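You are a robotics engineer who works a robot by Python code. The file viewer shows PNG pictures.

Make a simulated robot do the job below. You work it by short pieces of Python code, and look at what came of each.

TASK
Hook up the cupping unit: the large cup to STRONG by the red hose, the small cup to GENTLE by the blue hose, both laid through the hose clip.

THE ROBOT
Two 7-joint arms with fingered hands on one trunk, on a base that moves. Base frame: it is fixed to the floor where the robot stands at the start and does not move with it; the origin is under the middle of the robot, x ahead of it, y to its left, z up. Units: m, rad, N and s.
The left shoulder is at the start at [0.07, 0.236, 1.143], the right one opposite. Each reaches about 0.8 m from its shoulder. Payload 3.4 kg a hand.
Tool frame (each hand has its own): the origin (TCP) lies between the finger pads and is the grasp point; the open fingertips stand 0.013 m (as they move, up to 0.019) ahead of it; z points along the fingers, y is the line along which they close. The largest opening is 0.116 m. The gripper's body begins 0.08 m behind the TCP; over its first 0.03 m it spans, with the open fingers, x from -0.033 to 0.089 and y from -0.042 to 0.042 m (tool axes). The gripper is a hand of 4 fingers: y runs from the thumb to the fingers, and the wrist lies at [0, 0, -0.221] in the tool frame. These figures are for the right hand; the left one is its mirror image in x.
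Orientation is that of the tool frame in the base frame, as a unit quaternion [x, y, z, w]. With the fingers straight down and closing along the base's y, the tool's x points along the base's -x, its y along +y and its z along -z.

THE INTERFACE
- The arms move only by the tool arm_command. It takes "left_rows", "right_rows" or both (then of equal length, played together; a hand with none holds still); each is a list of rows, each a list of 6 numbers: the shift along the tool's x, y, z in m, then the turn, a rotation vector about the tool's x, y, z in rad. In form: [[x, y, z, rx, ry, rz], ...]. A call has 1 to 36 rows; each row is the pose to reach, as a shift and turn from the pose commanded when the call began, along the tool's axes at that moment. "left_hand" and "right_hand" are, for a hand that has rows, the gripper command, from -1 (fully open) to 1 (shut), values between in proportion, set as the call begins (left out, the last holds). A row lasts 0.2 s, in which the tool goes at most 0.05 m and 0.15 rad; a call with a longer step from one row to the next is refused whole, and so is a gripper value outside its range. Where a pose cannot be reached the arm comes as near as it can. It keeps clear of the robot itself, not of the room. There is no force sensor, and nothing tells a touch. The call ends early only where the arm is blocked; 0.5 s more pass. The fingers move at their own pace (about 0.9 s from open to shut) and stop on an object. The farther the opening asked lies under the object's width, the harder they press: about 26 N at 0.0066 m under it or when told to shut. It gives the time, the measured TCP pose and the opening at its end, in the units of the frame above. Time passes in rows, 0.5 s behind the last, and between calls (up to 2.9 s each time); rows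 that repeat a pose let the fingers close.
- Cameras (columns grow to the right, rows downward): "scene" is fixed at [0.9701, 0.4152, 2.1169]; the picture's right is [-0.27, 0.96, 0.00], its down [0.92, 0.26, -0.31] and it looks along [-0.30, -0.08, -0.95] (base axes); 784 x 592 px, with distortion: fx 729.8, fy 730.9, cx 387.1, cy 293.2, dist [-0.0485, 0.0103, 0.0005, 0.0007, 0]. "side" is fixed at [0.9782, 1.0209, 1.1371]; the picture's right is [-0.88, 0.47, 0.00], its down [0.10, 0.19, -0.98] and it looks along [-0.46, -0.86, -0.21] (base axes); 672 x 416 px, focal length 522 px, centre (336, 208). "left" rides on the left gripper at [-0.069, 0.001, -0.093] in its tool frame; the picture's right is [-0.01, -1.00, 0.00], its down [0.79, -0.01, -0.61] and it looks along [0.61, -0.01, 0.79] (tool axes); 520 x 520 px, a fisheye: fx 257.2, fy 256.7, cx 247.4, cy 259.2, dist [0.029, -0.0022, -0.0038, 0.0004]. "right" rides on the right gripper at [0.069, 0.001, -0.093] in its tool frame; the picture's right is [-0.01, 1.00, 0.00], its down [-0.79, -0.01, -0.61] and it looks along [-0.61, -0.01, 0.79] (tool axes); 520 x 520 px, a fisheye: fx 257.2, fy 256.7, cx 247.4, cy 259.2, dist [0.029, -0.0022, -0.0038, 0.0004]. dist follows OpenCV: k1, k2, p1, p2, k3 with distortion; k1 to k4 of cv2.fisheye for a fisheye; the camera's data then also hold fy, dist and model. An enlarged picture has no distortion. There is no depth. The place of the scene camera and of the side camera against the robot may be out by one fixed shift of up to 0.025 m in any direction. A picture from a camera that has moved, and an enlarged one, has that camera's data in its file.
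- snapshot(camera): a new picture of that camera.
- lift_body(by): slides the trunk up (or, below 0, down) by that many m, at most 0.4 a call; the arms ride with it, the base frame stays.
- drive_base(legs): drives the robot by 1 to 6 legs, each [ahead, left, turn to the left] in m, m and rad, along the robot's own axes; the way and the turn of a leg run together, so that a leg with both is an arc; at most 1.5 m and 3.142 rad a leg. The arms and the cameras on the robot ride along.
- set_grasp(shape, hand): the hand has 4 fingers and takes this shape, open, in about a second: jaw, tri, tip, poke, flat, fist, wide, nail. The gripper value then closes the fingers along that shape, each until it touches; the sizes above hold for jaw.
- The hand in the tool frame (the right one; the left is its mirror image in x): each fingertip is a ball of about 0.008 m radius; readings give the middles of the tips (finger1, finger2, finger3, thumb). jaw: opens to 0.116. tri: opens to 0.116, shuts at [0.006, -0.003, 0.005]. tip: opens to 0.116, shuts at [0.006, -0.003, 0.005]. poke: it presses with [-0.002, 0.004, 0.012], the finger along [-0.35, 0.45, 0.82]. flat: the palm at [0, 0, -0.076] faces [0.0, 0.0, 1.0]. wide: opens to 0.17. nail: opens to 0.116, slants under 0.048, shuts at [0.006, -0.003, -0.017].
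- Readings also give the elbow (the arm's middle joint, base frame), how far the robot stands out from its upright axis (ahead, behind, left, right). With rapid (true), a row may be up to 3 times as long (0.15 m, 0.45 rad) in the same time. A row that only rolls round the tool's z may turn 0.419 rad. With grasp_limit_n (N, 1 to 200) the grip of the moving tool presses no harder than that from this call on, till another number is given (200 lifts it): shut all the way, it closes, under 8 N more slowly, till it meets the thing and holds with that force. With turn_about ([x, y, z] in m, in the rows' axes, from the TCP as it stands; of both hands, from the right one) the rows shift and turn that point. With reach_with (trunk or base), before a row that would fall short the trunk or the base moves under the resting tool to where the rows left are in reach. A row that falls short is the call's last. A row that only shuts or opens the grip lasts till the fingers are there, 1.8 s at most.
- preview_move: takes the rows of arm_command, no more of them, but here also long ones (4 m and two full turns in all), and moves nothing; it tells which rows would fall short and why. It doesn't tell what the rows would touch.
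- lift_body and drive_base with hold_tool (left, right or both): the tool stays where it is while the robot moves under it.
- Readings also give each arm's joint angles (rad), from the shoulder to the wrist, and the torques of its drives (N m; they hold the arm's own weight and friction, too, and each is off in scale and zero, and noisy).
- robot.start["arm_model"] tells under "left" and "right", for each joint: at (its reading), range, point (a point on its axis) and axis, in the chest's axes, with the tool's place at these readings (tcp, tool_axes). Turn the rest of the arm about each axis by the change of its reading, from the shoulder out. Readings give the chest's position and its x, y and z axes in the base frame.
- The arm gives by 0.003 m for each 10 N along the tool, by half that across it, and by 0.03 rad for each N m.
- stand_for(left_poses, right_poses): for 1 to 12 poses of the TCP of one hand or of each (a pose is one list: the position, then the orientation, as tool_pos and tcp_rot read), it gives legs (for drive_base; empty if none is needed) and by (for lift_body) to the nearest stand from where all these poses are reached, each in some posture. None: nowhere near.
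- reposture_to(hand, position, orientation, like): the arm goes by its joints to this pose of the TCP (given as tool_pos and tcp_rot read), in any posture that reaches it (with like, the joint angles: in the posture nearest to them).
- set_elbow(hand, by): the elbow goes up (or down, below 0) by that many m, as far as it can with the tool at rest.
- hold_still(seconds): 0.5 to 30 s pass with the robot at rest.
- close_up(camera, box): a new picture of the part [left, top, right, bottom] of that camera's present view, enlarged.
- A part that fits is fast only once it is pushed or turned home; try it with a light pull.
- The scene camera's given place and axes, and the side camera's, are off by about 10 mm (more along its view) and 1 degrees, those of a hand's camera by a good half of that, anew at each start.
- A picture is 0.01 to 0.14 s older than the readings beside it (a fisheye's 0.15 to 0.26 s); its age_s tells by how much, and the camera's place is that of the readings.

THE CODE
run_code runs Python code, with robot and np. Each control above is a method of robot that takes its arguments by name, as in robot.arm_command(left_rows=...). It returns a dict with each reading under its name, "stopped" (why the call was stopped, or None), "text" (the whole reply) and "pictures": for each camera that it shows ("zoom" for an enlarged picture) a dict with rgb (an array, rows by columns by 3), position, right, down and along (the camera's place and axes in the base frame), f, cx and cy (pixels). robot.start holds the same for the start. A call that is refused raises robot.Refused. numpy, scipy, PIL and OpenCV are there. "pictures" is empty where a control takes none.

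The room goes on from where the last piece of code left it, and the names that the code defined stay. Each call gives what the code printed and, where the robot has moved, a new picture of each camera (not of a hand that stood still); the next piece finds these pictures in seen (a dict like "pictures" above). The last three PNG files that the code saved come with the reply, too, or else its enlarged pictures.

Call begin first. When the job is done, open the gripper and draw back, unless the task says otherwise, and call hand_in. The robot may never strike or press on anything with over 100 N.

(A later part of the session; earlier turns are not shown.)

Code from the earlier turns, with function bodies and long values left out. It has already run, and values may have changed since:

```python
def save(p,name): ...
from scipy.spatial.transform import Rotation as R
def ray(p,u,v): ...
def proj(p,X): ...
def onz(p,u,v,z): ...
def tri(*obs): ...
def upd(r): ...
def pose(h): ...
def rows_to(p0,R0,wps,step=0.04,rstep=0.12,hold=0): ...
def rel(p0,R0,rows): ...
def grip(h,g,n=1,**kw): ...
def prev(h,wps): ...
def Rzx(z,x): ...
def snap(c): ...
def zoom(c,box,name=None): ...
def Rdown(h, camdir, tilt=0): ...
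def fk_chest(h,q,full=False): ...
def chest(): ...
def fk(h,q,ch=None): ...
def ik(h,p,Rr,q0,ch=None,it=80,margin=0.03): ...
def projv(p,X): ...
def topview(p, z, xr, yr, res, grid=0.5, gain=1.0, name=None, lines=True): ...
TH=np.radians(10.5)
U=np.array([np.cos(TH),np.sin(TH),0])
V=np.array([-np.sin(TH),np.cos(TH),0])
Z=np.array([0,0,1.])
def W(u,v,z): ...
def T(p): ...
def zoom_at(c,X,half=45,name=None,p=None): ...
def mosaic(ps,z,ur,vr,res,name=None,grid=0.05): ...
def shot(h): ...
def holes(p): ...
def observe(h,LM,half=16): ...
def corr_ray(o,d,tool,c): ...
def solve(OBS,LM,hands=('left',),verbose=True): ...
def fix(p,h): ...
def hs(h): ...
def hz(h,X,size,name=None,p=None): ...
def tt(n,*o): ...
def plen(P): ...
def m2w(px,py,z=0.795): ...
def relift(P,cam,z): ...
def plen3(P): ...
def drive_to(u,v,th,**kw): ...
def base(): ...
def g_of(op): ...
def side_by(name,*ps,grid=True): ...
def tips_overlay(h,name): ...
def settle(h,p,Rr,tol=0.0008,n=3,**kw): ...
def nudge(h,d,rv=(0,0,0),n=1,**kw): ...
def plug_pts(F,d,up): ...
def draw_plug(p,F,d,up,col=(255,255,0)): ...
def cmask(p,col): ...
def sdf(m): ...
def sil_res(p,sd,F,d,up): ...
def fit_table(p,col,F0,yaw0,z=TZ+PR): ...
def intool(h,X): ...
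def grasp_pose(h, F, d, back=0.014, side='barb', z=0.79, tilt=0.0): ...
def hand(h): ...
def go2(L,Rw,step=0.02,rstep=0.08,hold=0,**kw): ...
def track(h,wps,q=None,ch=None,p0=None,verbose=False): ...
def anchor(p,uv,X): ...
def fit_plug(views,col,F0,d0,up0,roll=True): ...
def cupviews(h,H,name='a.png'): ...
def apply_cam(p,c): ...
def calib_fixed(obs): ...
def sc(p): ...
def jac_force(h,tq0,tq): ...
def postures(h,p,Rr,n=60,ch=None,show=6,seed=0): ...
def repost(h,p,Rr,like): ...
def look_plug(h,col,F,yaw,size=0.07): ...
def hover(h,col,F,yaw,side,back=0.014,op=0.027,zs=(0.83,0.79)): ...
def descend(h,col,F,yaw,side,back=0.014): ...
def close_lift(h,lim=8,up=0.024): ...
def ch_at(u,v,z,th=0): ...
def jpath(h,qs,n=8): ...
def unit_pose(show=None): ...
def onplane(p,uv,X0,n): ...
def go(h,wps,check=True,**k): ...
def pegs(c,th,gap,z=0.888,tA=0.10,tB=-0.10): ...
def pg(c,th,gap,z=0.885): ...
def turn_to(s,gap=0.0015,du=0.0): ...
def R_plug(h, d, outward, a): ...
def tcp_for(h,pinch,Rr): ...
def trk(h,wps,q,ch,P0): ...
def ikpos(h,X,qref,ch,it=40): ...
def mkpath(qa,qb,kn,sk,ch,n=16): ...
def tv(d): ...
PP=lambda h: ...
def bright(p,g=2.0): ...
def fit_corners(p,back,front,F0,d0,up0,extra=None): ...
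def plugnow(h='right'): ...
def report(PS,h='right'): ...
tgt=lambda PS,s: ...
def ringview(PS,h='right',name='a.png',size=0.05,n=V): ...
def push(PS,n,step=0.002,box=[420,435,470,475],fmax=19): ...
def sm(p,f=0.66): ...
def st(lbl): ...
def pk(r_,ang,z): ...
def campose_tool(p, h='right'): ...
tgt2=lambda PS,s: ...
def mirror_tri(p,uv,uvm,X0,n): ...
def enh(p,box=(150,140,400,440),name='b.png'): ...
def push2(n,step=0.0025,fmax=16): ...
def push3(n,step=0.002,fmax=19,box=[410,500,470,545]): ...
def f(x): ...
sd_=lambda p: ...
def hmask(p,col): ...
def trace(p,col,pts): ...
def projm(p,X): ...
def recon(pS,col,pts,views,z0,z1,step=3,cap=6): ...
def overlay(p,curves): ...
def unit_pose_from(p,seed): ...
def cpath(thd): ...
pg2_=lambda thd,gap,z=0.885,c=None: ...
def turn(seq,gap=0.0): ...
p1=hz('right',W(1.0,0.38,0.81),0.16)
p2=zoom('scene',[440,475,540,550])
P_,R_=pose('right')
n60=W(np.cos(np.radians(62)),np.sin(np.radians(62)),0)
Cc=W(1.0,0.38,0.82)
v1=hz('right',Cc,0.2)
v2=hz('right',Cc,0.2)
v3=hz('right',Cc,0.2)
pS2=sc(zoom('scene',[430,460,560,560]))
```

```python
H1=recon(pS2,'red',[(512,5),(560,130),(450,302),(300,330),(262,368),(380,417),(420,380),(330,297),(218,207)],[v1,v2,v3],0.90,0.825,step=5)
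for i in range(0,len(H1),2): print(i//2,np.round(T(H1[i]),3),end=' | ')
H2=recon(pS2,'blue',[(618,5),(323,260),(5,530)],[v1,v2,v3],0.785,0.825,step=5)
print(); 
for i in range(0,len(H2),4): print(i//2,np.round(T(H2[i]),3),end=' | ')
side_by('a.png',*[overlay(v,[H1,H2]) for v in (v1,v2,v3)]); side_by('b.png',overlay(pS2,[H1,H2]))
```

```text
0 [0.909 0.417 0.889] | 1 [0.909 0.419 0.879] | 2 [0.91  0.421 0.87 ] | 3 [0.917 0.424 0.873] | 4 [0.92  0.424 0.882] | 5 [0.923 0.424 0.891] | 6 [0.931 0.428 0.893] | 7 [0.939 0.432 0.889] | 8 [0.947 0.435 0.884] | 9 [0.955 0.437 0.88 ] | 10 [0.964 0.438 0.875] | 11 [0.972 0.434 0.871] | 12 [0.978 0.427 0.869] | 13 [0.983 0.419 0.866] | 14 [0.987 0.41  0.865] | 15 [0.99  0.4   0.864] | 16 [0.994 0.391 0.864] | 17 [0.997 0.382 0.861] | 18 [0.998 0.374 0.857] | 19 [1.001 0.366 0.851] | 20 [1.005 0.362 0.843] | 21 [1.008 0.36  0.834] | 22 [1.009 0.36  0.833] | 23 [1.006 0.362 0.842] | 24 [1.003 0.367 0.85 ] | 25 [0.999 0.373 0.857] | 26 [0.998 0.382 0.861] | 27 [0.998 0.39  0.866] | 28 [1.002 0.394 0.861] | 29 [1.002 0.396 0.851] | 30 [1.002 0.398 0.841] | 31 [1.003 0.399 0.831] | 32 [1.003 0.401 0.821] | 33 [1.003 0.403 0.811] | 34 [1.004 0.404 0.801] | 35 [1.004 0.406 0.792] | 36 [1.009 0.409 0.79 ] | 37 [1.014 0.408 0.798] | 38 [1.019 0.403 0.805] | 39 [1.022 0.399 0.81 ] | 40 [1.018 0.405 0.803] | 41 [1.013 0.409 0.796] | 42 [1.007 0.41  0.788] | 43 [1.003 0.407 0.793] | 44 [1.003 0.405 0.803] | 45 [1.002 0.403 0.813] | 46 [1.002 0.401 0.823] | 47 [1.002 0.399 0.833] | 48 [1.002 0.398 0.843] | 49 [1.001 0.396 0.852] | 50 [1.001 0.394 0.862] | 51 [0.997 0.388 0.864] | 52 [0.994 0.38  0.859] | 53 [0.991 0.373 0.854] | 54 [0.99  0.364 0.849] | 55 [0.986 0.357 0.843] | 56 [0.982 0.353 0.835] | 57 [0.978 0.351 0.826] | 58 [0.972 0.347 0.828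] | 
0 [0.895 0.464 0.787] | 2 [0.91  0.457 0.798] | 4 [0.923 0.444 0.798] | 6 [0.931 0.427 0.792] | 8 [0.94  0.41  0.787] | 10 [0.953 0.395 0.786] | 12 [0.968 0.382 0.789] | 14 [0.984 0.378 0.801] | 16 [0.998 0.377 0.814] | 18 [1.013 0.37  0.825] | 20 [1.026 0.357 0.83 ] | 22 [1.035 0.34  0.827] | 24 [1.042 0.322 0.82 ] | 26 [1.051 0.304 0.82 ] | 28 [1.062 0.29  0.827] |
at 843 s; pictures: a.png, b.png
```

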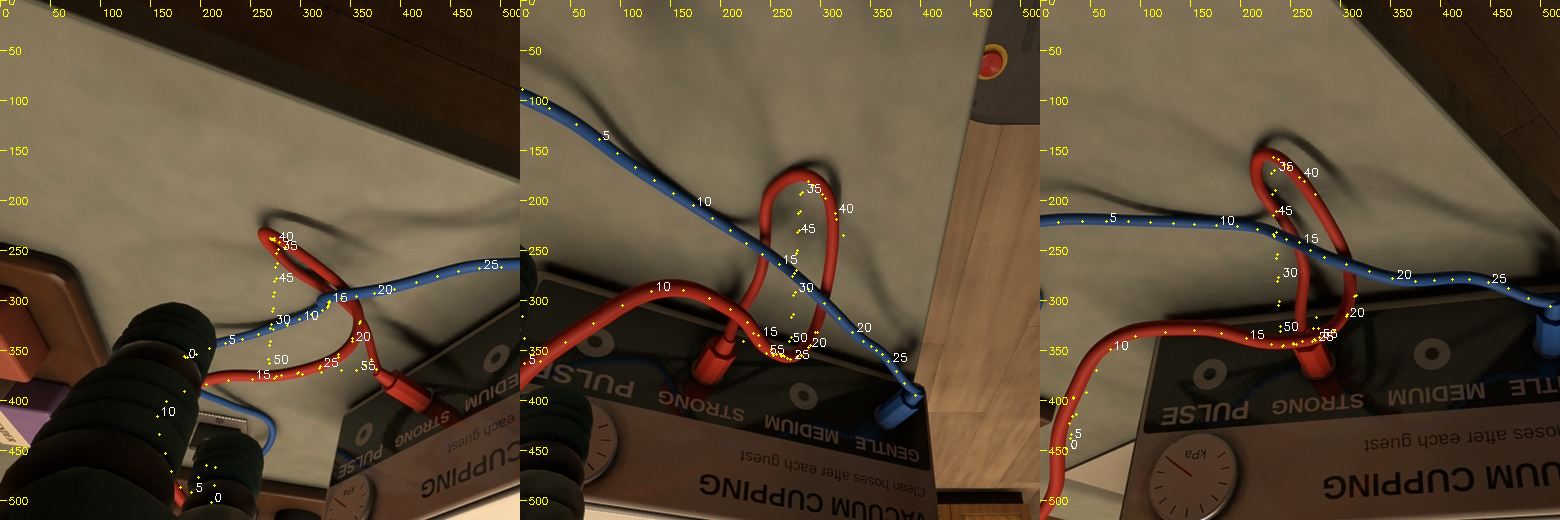

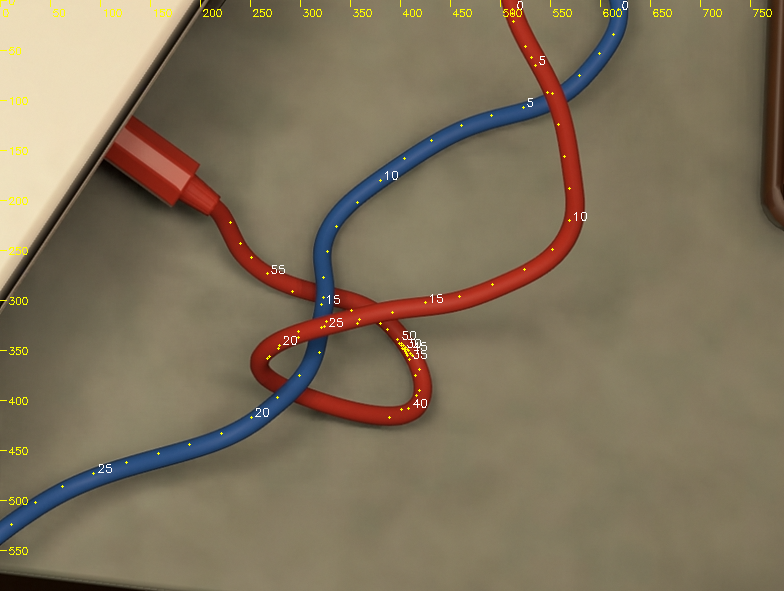

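```python
Xp=W(0.989,0.404,0.864); Rp=Rdown('right',TH+np.radians(292),0)
tcpm=lambda X,Rr: X-Rr.apply([0,0,-0.0175])
go('right',[(W(1.04,0.44,0.92),Rdown('right',TH+np.radians(270),0.1)),(tcpm(Xp,Rp)+0.05*Z,Rp)],grip=g_of(0.03))
go('right',[(tcpm(Xp,Rp),Rp)],step=0.012,hold=1)
v1=hz('right',Xp,0.12); pSd=sd_(zoom('side',[130,340,270,416]))
side_by('a.png',overlay(bright(v1,1.5),[H1[:44]]),overlay(pSd,[H1[:44]]))
```

```text
right at T [0.992  0.4072 0.8971] err [3.  3.2 0.6] rot err 0.008 open 0.03 q [1.213, 0.642, -1.909, 1.878, 1.094, -1.166, -2.138]
right at T [0.9877 0.4041 0.8448] err [-1.3  0.1 -1.7] rot err 0.009 open 0.0301 q [1.117, 0.565, -1.934, 1.71, 1.042, -1.065, -2.176]
at 847 s; pictures: scene, right, side, a.png
```

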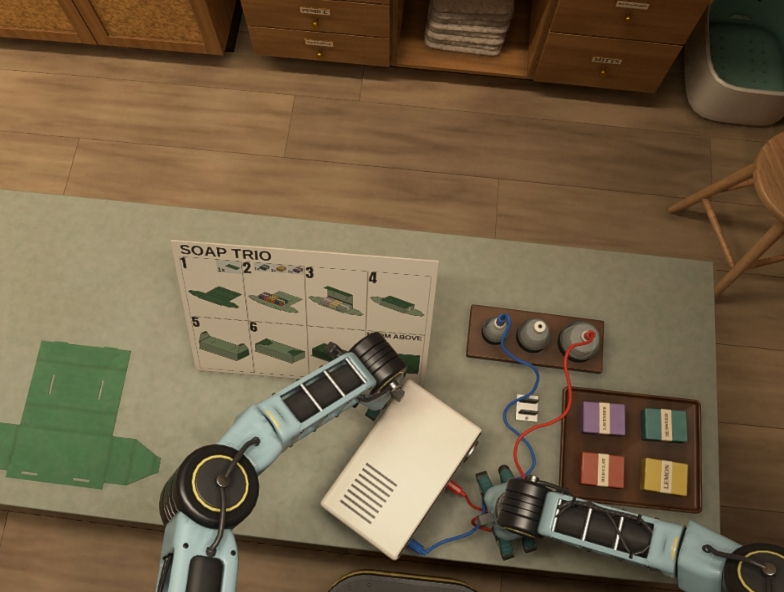

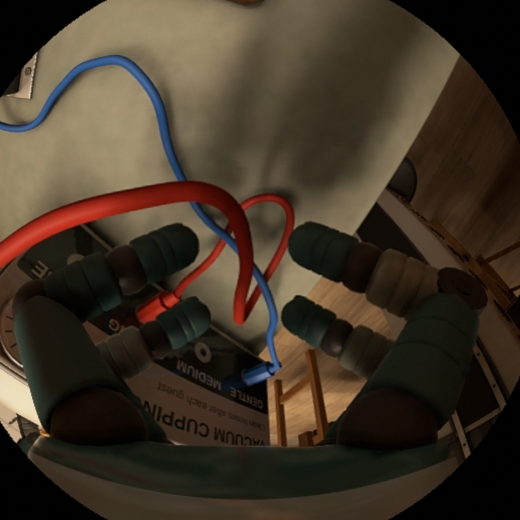

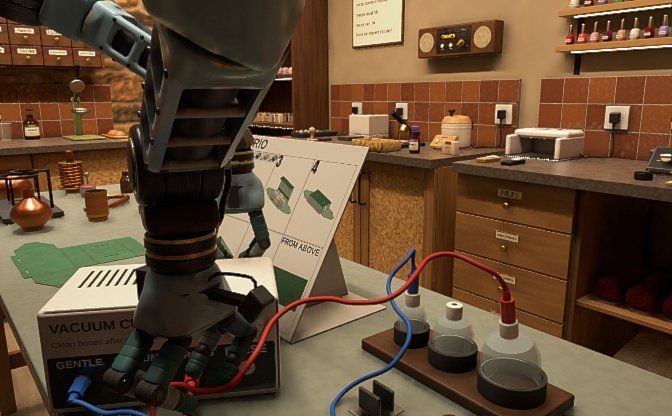

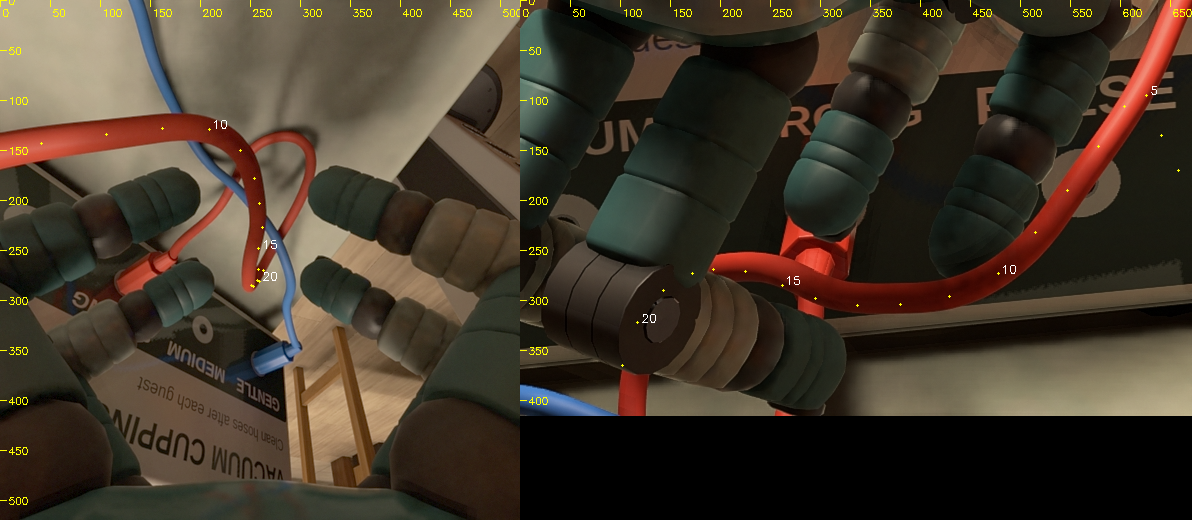

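```python
Rp=Rdown('right',TH+np.radians(292),-0.15); Xp=W(0.9885,0.4045,0.8648)
go('right',[(tcpm(Xp,Rp),Rp)],step=0.004,hold=1)
grip('right',1.0,6,grasp_limit_n=6); hand('right')
v1=hz('right',Xp,0.10); pSd=sd_(zoom('side',[130,340,270,416]))
side_by('a.png',bright(v1,1.5),pSd)
```

```text
right at T [0.9875 0.4072 0.8468] err [ 0.   0.2 -0.7] rot err 0.006 open 0.0301 q [1.129, 0.482, -1.967, 1.707, 0.951, -1.204, -2.044]
right T [0.9875 0.407  0.8467] open 0.0 tips [[19.4, 9.4, -16.6], [-19.6, 7.1, -17.4], [-19.0, -8.9, -17.7], [18.9, -6.5, -17.7]] tq [10.97, -0.23, 4.93, 1.76, -0.01, -0.14, -0.08]
at 851 s; pictures: scene, right, side, a.png
```

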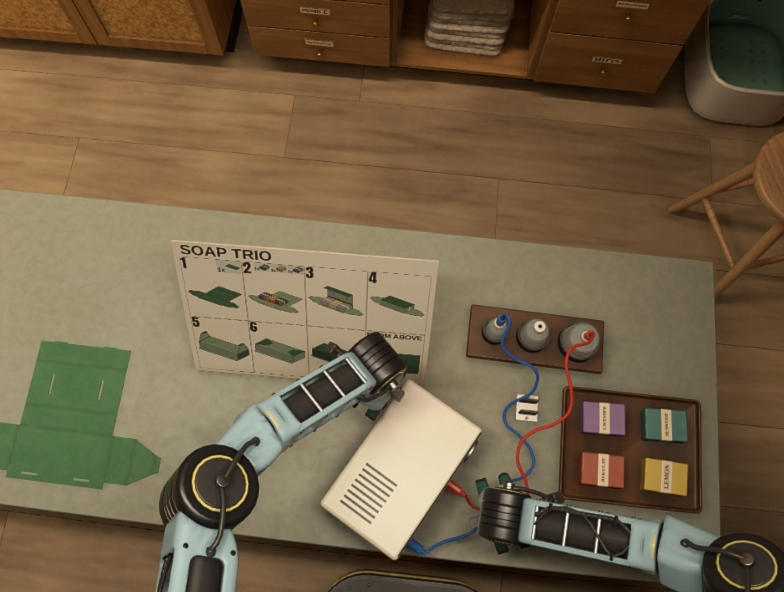

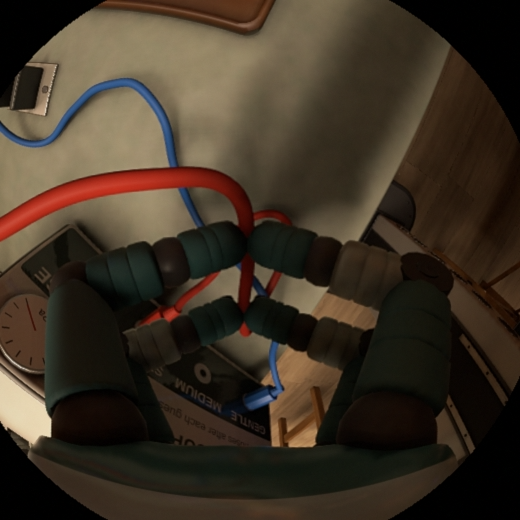

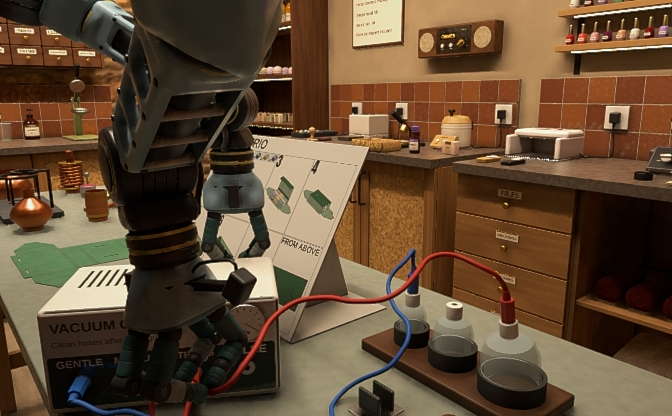

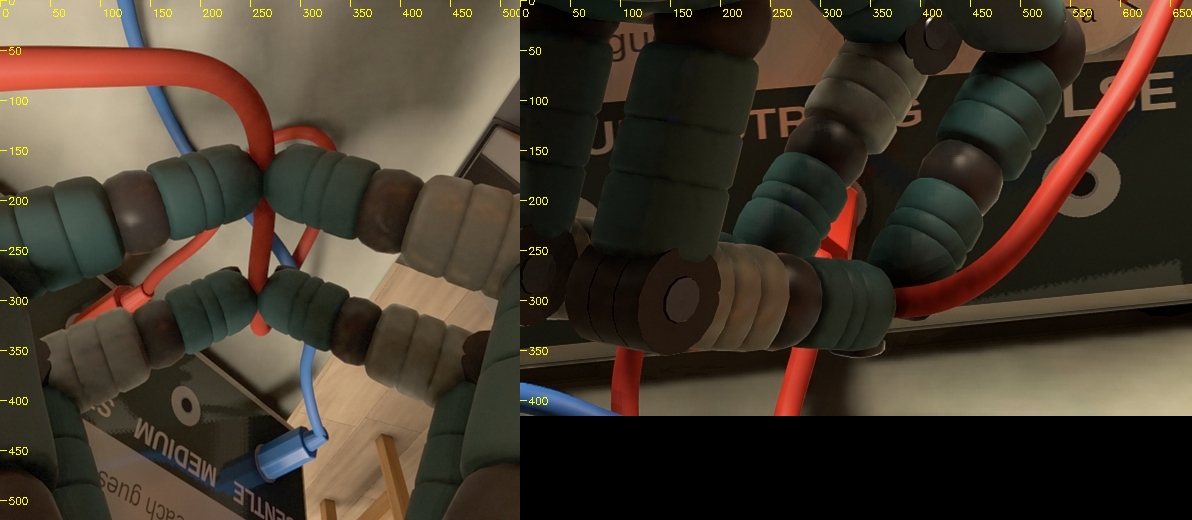

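```python
go('right',[(tcpm(W(0.975,0.395,0.915),Rp),Rp)],step=0.01,hold=2); v1=hz('right',W(0.99,0.38,0.83),0.22); s1=zoom('side',[40,220,560,416])
go('right',[(tcpm(W(0.955,0.385,0.965),Rp),Rp)],step=0.01,hold=2); v2=hz('right',W(0.99,0.38,0.85),0.25); s2=zoom('side',[40,220,560,416])
side_by('a.png',bright(v1,1.3),bright(v2,1.3)); side_by('b.png',s1,s2)
```

```text
right at T [0.9741 0.3965 0.8978] err [ 0.1 -0.9  0.1] rot err 0.006 open 0.0 q [1.229, 0.494, -1.918, 1.785, 1.058, -1.293, -2.063]
right at T [0.9544 0.3889 0.9468] err [ 0.3  1.5 -0.9] rot err 0.005 open 0.0 q [1.312, 0.497, -1.848, 1.82, 1.15, -1.384, -2.091]
at 854 s; pictures: scene, right, side, a.png, b.png
```

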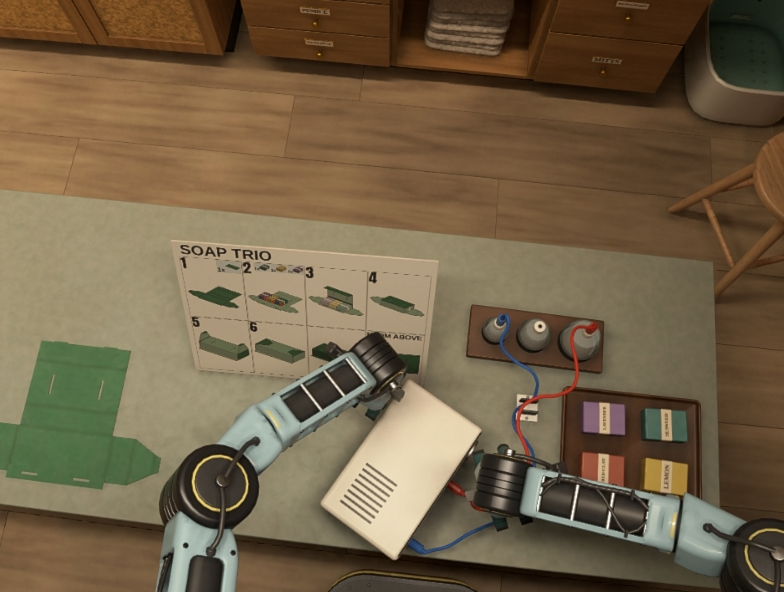

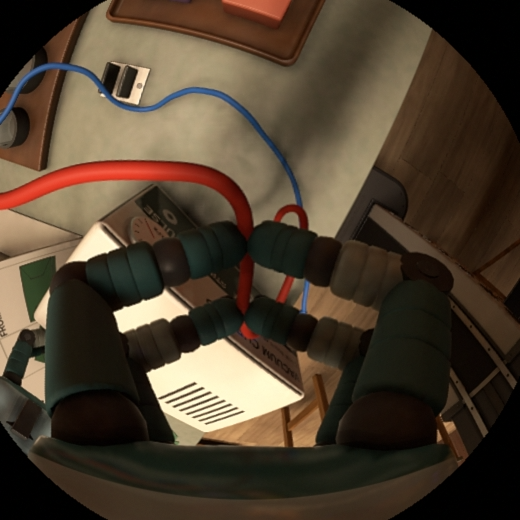

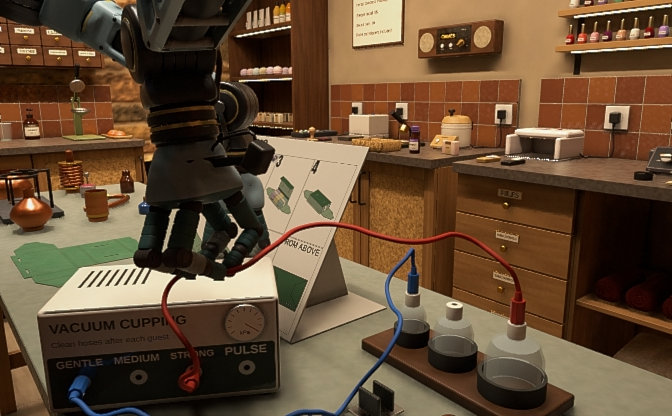

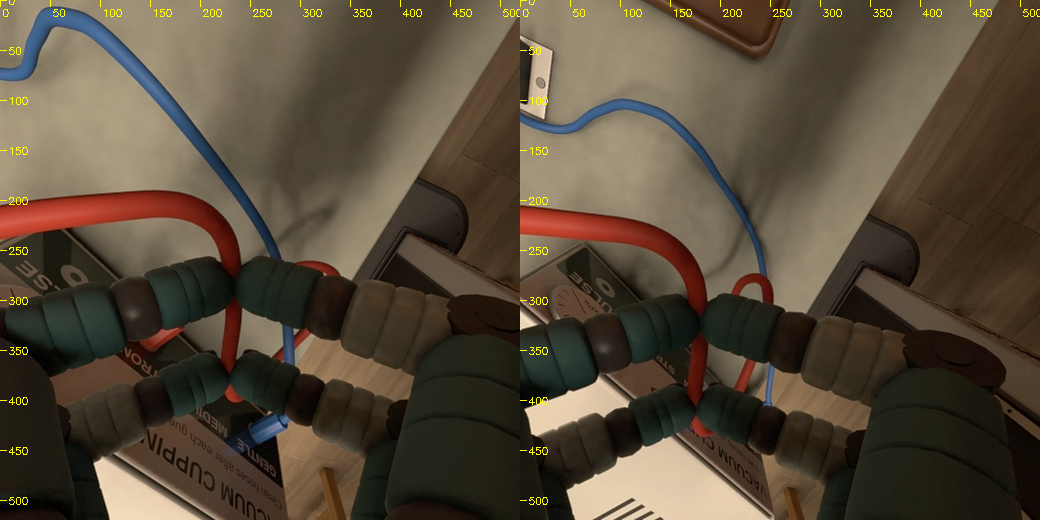

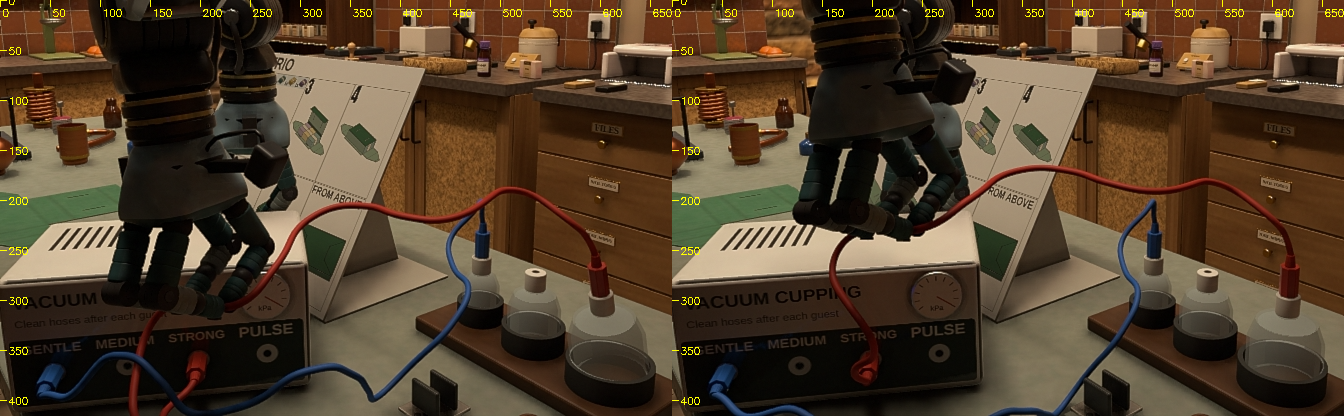

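```python
Rq=Rdown('right',TH+np.radians(300),0)
w=[(tcpm(W(0.975,0.44,0.93),Rq),Rq),(tcpm(W(0.995,0.485,0.86),Rq),Rq),(tcpm(W(1.0,0.495,0.815),Rq),Rq)]
track('right',w)
go('right',w,step=0.015,hold=2)
s1=sc(zoom('scene',[400,290,720,560]))
grip('right',g_of(0.035),5)
nudge('right',0.05*Z,n=3); s2=sc(zoom('scene',[400,290,720,560]))
side_by('a.png',s1,s2)
```

```text
[ 1.05  0.75 -2.    1.66  0.99 -0.88 -2.45] worst 0.0001 maxstep 0.08 min|q6| 0.88 elbow [1.1  0.7  1.22] wrist [1.   0.49 1.02]
right at T [1.0006 0.4957 0.7982] err [0.6 0.7 0.7] rot err 0.01 open 0.0 q [1.047, 0.757, -2.0, 1.667, 0.99, -0.876, -2.45]
at 861 s; pictures: scene, right, side, a.png
```

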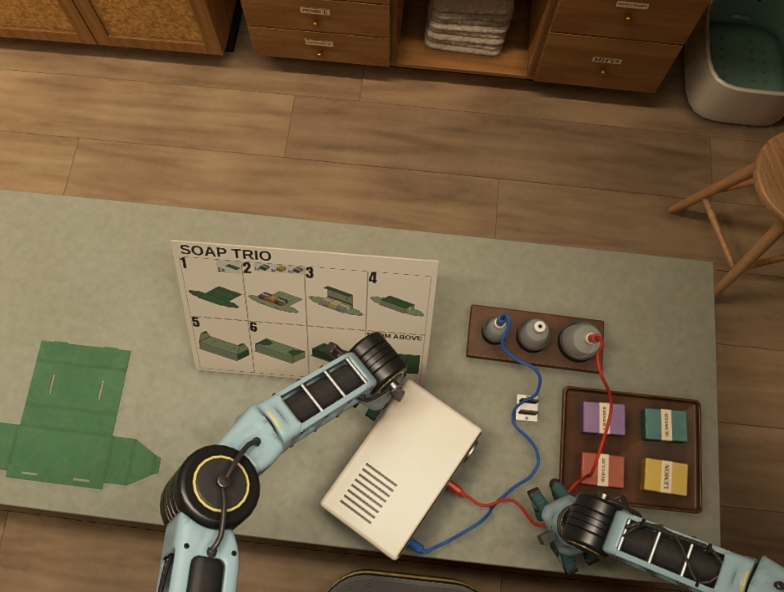

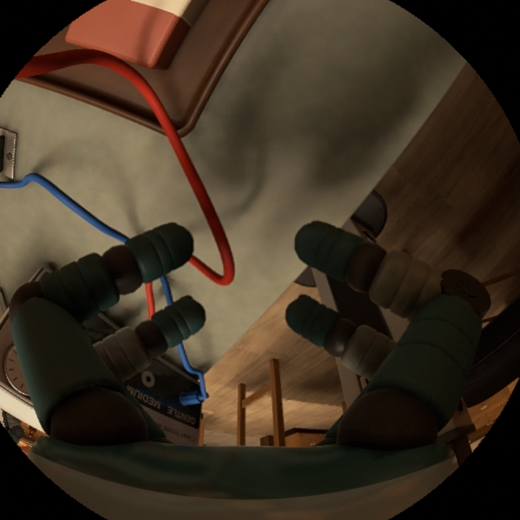

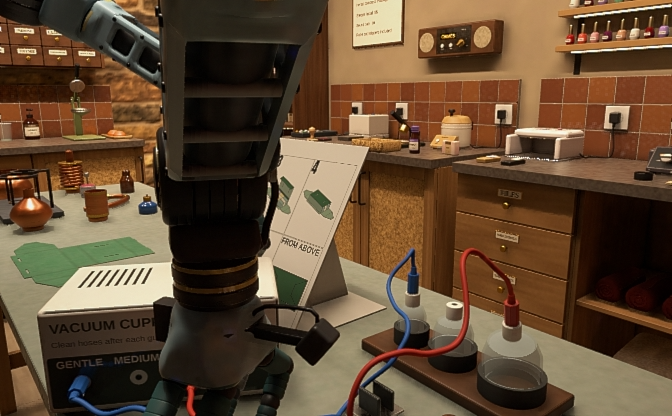

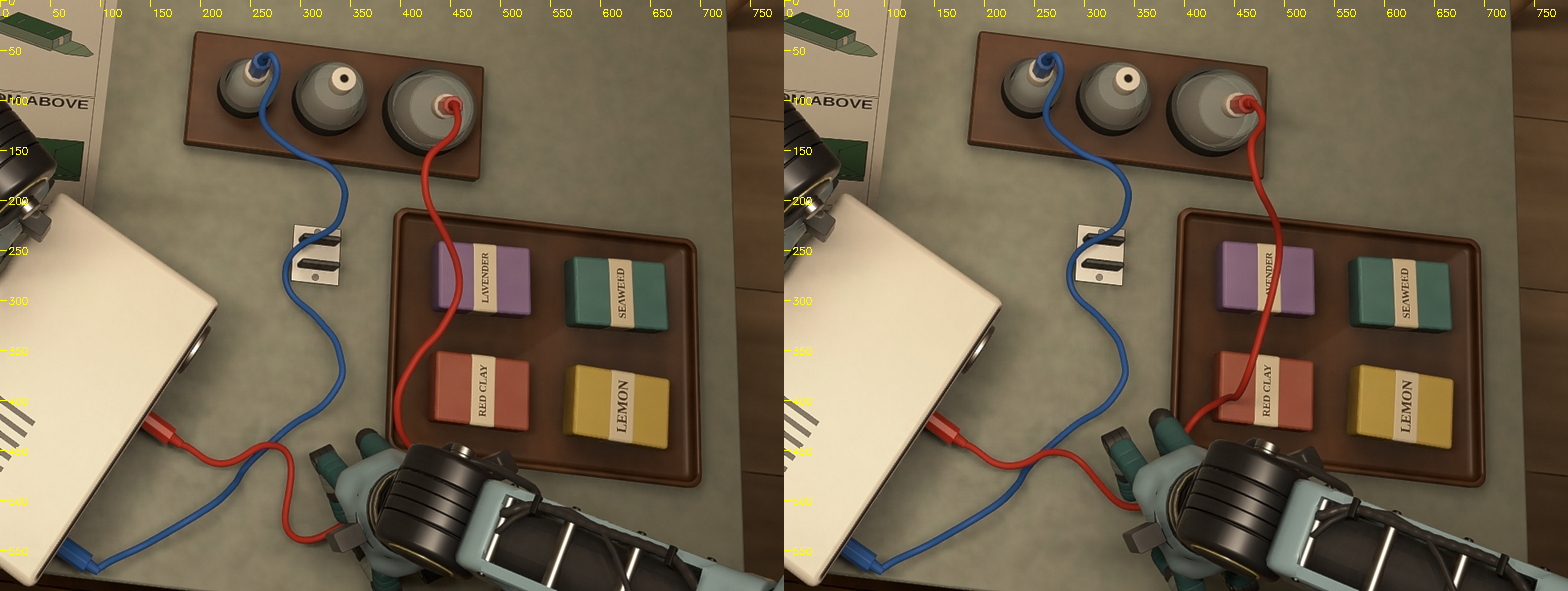

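```python
go('right',[(W(1.03,0.50,0.93),Rdown('right',TH+np.radians(270),0)),(W(1.05,0.52,0.95),Rdown('right',TH+np.radians(215),0.1))],grip=-1); v2=hz('right',W(0.80,0.48,0.83),0.40)
go('right',[(W(1.05,0.42,0.96),Rdown('right',TH+np.radians(165),0.1))]); v1=hz('right',W(0.80,0.48,0.83),0.40); vc=hz('right',W(0.67,0.46,0.85),0.25)
go('right',[(W(1.10,0.36,0.96),Rdown('right',TH+np.radians(165),0.0))])
pS=sc(zoom('scene',[400,290,720,560])); pSd=sd_(zoom('side',[90,220,560,416]))
side_by('a.png',v1,v2,vc); side_by('b.png',pS,zoom('side',[360,230,560,416]))
```

```text
right at T [1.0492 0.5182 0.9501] err [-0.8 -1.8  0.1] rot err 0.006 open 0.1159 q [1.087, 1.271, -1.775, 2.344, 0.913, -1.14, -0.963]
right at T [1.0497 0.4208 0.9594] err [-0.3  0.8 -0.6] rot err 0.002 open 0.1159 q [1.016, 0.84, -1.662, 2.304, 0.852, -1.478, 0.22]
right at T [1.1    0.358  0.9615] err [-0.  -2.   1.5] rot err 0.003 open 0.1159 q [0.953, 0.609, -1.655, 2.269, 0.899, -1.574, 0.374]
at 868 s; pictures: scene, right, side, a.png, b.png
```

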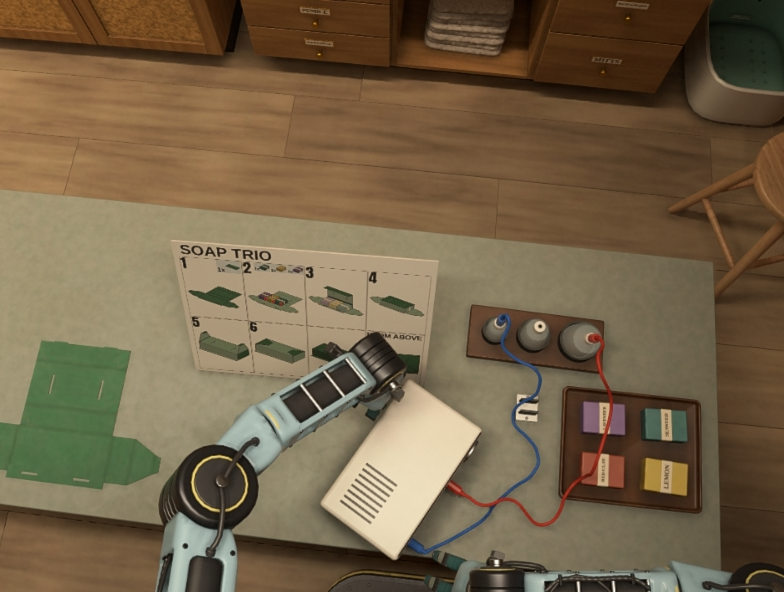

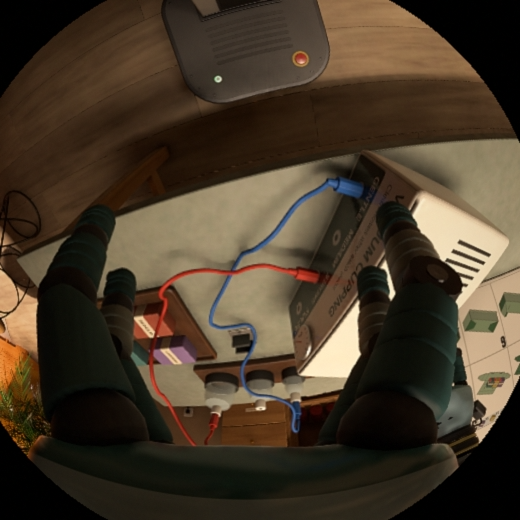

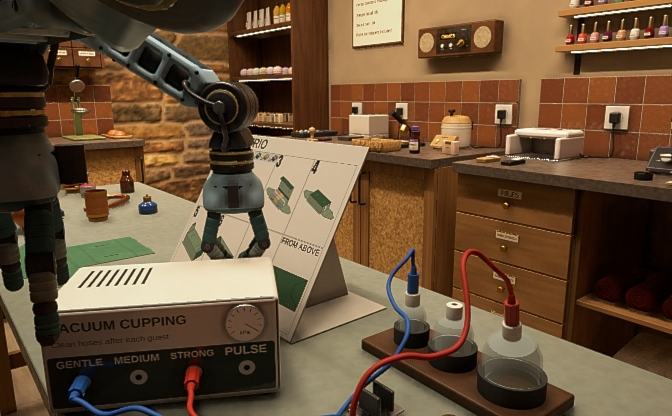

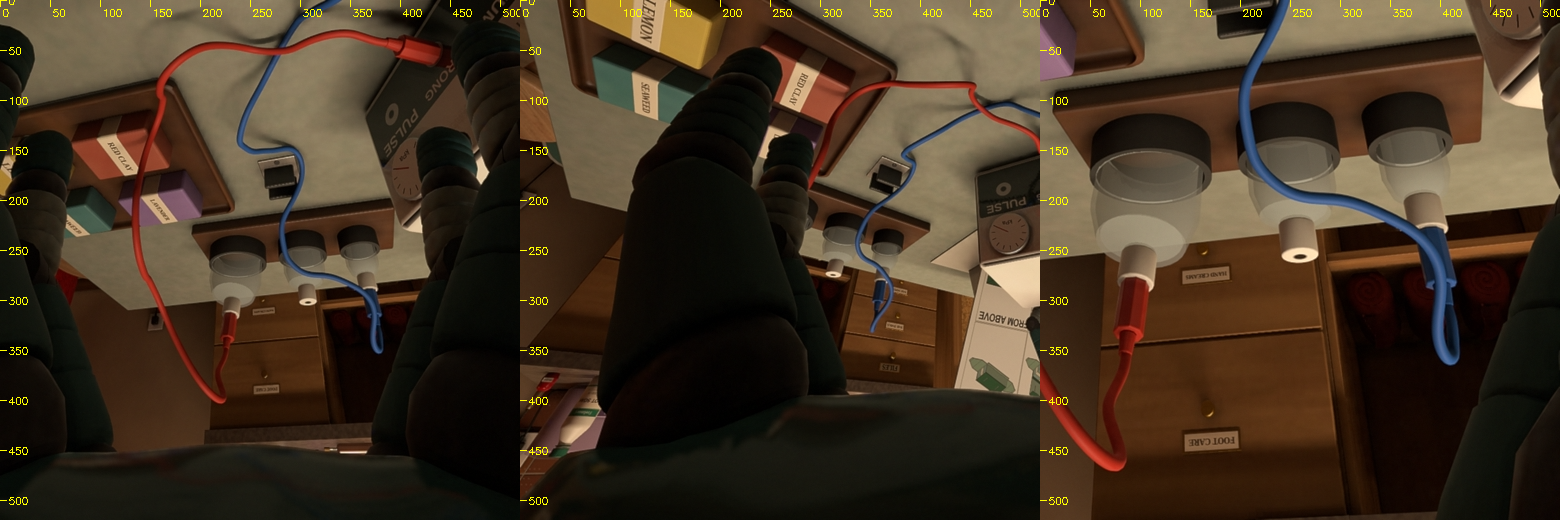

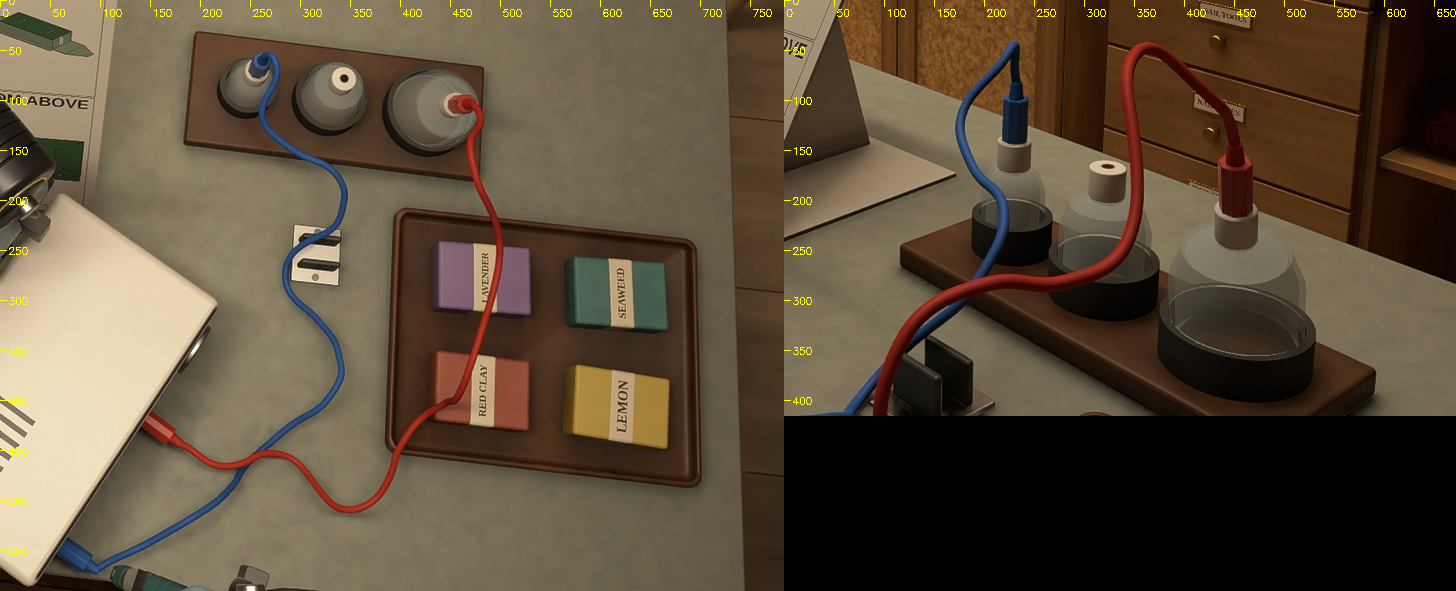

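```python
HB=recon(pS,'blue',[(262,62),(270,54),(97,571)],[pSd,v1,v2,vc],0.905,0.825)
print(len(HB)*0.005)
for i in range(0,len(HB),2): 
    if 10<=i//2<=46 or i%10==0: print(i//2,np.round(T(HB[i]),3),end=' | ')
pC=sc(zoom('scene',[505,385,555,425]))
side_by('a.png',overlay(pS,[HB]),pC); side_by('b.png',overlay(pSd,[HB])); side_by('c.png',overlay(v1,[HB]),overlay(v2,[HB]),overlay(vc,[HB]))
```

```text
0.665
0 [0.666 0.381 0.898] | 5 [0.7   0.383 0.904] | 10 [0.73  0.405 0.88 ] | 11 [0.734 0.414 0.876] | 12 [0.737 0.423 0.874] | 13 [0.74  0.433 0.873] | 14 [0.744 0.442 0.871] | 15 [0.75  0.449 0.869] | 16 [0.758 0.454 0.865] | 17 [0.765 0.456 0.858] | 18 [0.771 0.456 0.85 ] | 19 [0.775 0.456 0.841] | 20 [0.78  0.454 0.833] | 21 [0.786 0.449 0.827] | 22 [0.79  0.443 0.82 ] | 23 [0.793 0.437 0.812] | 24 [0.795 0.432 0.804] | 25 [0.8   0.428 0.796] | 26 [0.806 0.424 0.79 ] | 27 [0.815 0.422 0.787] | 28 [0.824 0.423 0.783] | 29 [0.833 0.427 0.785] | 30 [0.84  0.432 0.79 ] | 31 [0.846 0.438 0.796] | 32 [0.852 0.444 0.801] | 33 [0.859 0.45  0.804] | 34 [0.866 0.456 0.809] | 35 [0.873 0.46  0.814] | 36 [0.882 0.463 0.817] | 37 [0.892 0.465 0.819] | 38 [0.902 0.465 0.821] | 39 [0.911 0.462 0.822] | 40 [0.919 0.457 0.819] | 41 [0.926 0.451 0.815] | 42 [0.932 0.445 0.81 ] | 43 [0.937 0.439 0.803] | 44 [0.942 0.432 0.798] | 45 [0.948 0.426 0.793] | 46 [0.954 0.419 0.789] | 50 [0.982 0.395 0.793] | 55 [1.008 0.372 0.829] | 60 [1.036 0.334 0.825] | 65 [1.061 0.292 0.822] |
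at 868 s; pictures: a.png, b.png, c.png
```

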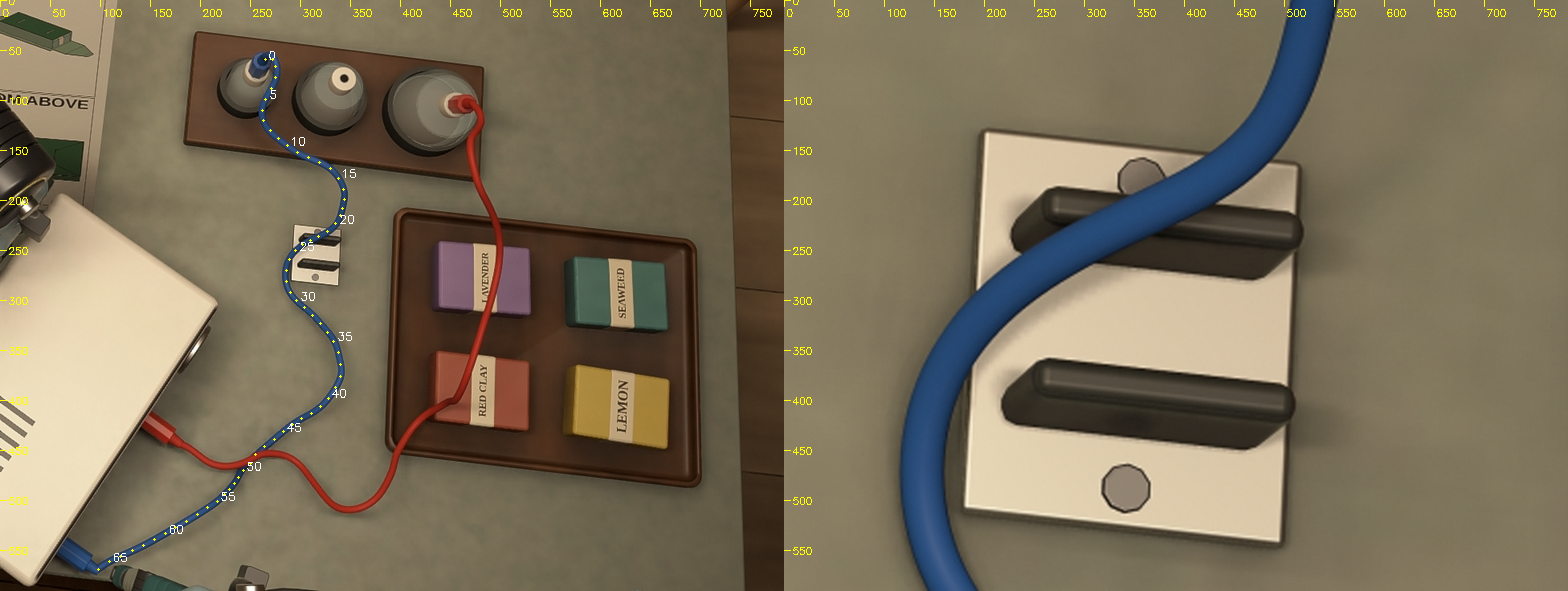

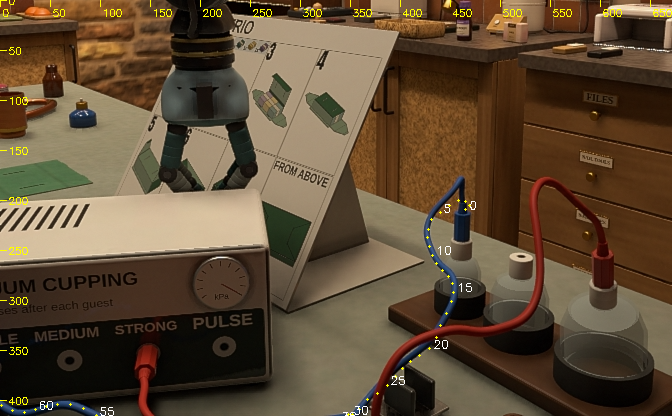

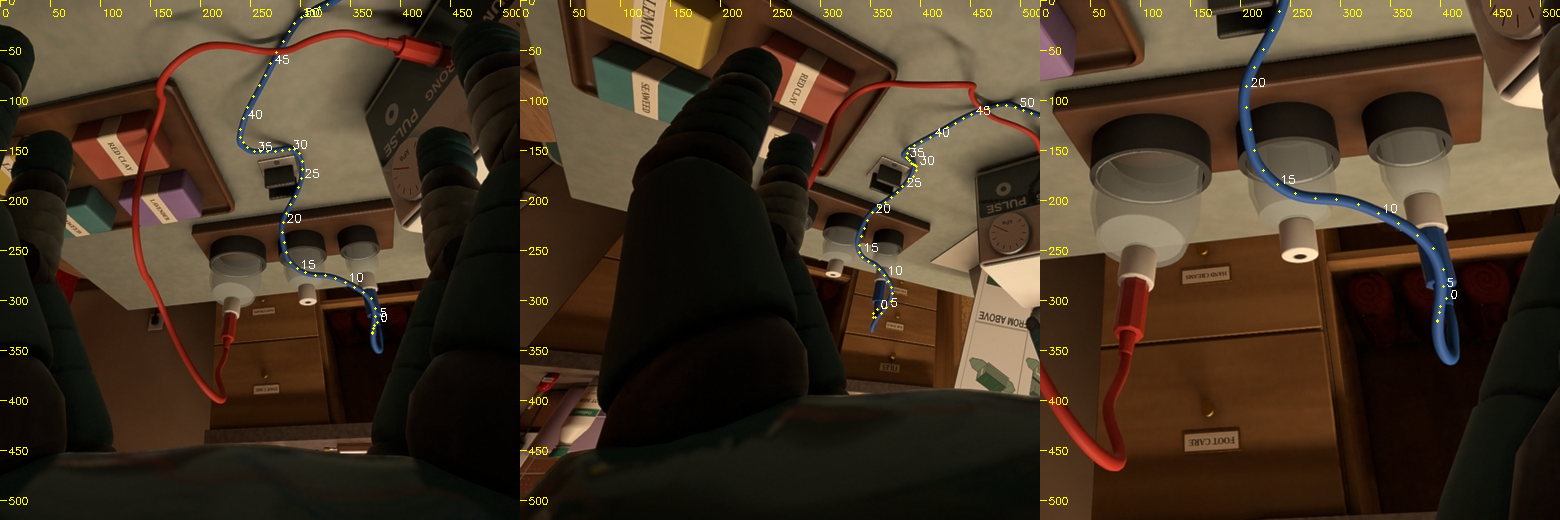

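```python
for uv in ((263,190),(520,215),(255,360),(508,386)): print('wall top',T(onz(pC,*uv,0.808)))
for uv in ((197,130),(515,163),(180,510),(497,545)): print('plate',T(onz(pC,*uv,0.783)))
hs_=lambda Hh,s: Hh[int(round(s*2))]
src=np.array([hs_(HB,s) for s in (17,21,23,26,28)]); dst=np.array([W(0.768,0.497,0.818),W(0.794,0.478,0.797),W(0.799,0.459,0.791),W(0.803,0.430,0.787),W(0.817,0.417,0.784)])
wts=np.array([0.3,0.5,1,1,0.5]); cs=np.average(src,0,wts); cd=np.average(dst,0,wts)
Q=R.align_vectors(dst-cd,src-cs,weights=wts)[0]; print(tv(Q.as_rotvec()))
for s in (13,15,17,19,21,23,24,26,28,32,38): print(s,np.round(T(cd+Q.apply(hs_(HB,s)-cs)),3))
def hosepose(Xf,head,slope,h='right',cam='up'):
    # front (lower) pair at Xf, hose runs along heading 'head' (deg), going down by 'slope'
    Rr=Rdown(h,TH+np.radians(head),-slope); return tcp_for(h,Xf,Rr),Rr
d_=hs_(HB,21)-hs_(HB,17); hd=np.degrees(np.arctan2(d_@V,d_@U)); sl=np.arcsin(-d_[2]/np.linalg.norm(d_)); print(hd,sl)
A_=hosepose(hs_(HB,21),hd,sl); B_=hosepose(W(0.795,0.478,0.797),-50,0.5)
for bu,bv,cz in ((1.355,0.295,1.34),(1.33,0.25,1.25),(1.33,0.15,1.25),(1.33,0.4,1.25)):
    print(bu,bv,cz); ch=ch_at(bu,bv,cz,np.pi); rs=postures('right',*A_,n=24,ch=ch,show=3)
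    for m,q,el in rs[:3]: track('right',[B_],q=q,ch=ch,p0=A_)
```

```text
wall top [0.7868 0.4328 0.808 ]
wall top [0.7867 0.4643 0.808 ]
wall top [0.8079 0.4328 0.808 ]
wall top [0.8079 0.4637 0.808 ]
plate [0.7755 0.4279 0.783 ]
plate [0.7756 0.4677 0.783 ]
plate [0.8232 0.4282 0.783 ]
plate [0.8236 0.4675 0.783 ]
[-0.48 -0.29 -0.47]
13 [0.738 0.502 0.827]
15 [0.756 0.509 0.821]
17 [0.773 0.504 0.815]
19 [0.785 0.492 0.804]
21 [0.793 0.476 0.799]
23 [0.795 0.457 0.793]
24 [0.797 0.448 0.789]
26 [0.804 0.43  0.784]
28 [0.82  0.42  0.785]
32 [0.851 0.434 0.803]
38 [0.901 0.443 0.831]
-17.806766980639722 0.9299616602719653
1.355 0.295 1.34
0.45 [ 1.01  0.22 -2.07  1.    0.12 -0.98 -2.55] elbow [1.06 0.57 1.18]
0.32 [ 0.25 -0.08 -0.36  1.    2.24  0.68 -0.33] elbow [1.19 0.5  1.08]
0.12 [ 0.55  0.24 -1.17  1.    2.74  0.93  0.11] elbow [1.13 0.57 1.11]
[ 0.92 -0.01 -1.73  0.38  0.8  -0.91 -2.96] worst 0.0002 maxstep 0.17 min|q6| 0.91 elbow [1.07 0.5  1.17] wrist [0.85 0.42 0.99]
[ 0.68 -0.19 -0.07  0.39  2.46  0.93 -0.16] worst 0.0002 maxstep 0.17 min|q6| 0.72 elbow [1.1  0.48 1.15] wrist [0.85 0.42 0.99]
[ 0.71 -0.11 -0.48  0.38  2.83  0.97 -0.08] worst 0.0002 maxstep 0.17 min|q6| 0.95 elbow [1.09 0.49 1.15] wrist [0.85 0.42 0.99]
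1.33 0.25 1.25
0.31 [ 0.18  0.32 -0.6   1.59 -0.44 -1.03  2.7 ] elbow [1.19 0.56 0.99]
0.29 [ 0.05  0.05 -0.31  1.59  2.57  0.9  -0.74] elbow [1.22 0.49 0.98]
0.25 [ 1.07  0.63 -1.86  1.59  0.06 -1.19 -2.75] elbow [1.06 0.63 1.13]
[ 0.37  0.1  -0.37  1.28 -0.24 -1.42  2.8 ] worst 0.0001 maxstep 0.05 min|q6| 1.09 elbow [1.14 0.51 1.01] wrist [0.85 0.42 0.99]
[ 0.32 -0.14 -0.06  1.28  2.61  1.33 -0.56] worst 0.0001 maxstep 0.06 min|q6| 0.96 elbow [1.15 0.45 1.  ] wrist [0.85 0.42 0.99]
[ 1.03  0.53 -1.62  1.28  0.67 -1.26 -2.8 ] worst 0.0001 maxstep 0.07 min|q6| 1.2 elbow [1.05 0.6  1.12] wrist [0.85 0.42 0.99]
1.33 0.15 1.25
0.38 [ 1.26  0.83 -2.11  1.63  0.04 -0.98 -2.62] elbow [1.07 0.57 1.17]
0.29 [ 0.   -0.11  0.14  1.63 -0.32 -0.71  1.83] elbow [1.23 0.36 0.98]
0.07 [ 0.31  0.75 -0.82  1.63 -0.18 -0.94  2.93] elbow [1.18 0.56 1.05]
[ 1.24  0.71 -1.96  1.31  0.86 -1.02 -2.81] worst 0.0001 maxstep 0.09 min|q6| 0.99 elbow [1.05 0.55 1.17] wrist [0.85 0.42 0.99]
[ 0.37 -0.23  0.39  1.31 -0.63 -1.17  2.2 ] worst 0.0001 maxstep 0.06 min|q6| 0.76 elbow [1.14 0.34 1.01] wrist [0.85 0.42 0.99]
[ 0.48  0.54 -0.67  1.31  0.22 -1.32  2.93] worst 0.0001 maxstep 0.06 min|q6| 0.99 elbow [1.13 0.51 1.04] wrist [0.85 0.42 0.99]
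1.33 0.4 1.25
0.26 [ 1.07  0.15 -1.87  1.28  0.18 -1.34 -2.74] elbow [1.03 0.65 1.11]
0.23 [ 0.45  0.06 -0.98  1.28  2.63  1.24 -0.17] elbow [1.13 0.63 1.01]
0.21 [ 0.29 -0.09 -0.71  1.28 -0.73 -1.13  2.79] elbow [1.16 0.6  1.  ]
[ 0.99  0.07 -1.56  0.94  0.61 -1.38 -2.76] worst 0.0001 maxstep 0.05 min|q6| 1.35 elbow [1.03 0.63 1.1 ] wrist [0.85 0.42 0.99]
[ 0.56 -0.16 -0.61  0.94  2.83  1.45 -0.06] worst 0.0001 maxstep 0.07 min|q6| 1.28 elbow [1.1  0.58 1.04] wrist [0.85 0.42 0.99]
[ 0.49 -0.28 -0.37  0.94 -0.55 -1.4   2.97] worst 0.0001 maxstep 0.05 min|q6| 1.16 elbow [1.12 0.55 1.03] wrist [0.85 0.42 0.99]
at 868 s; pictures: none, as the robot has not moved
```

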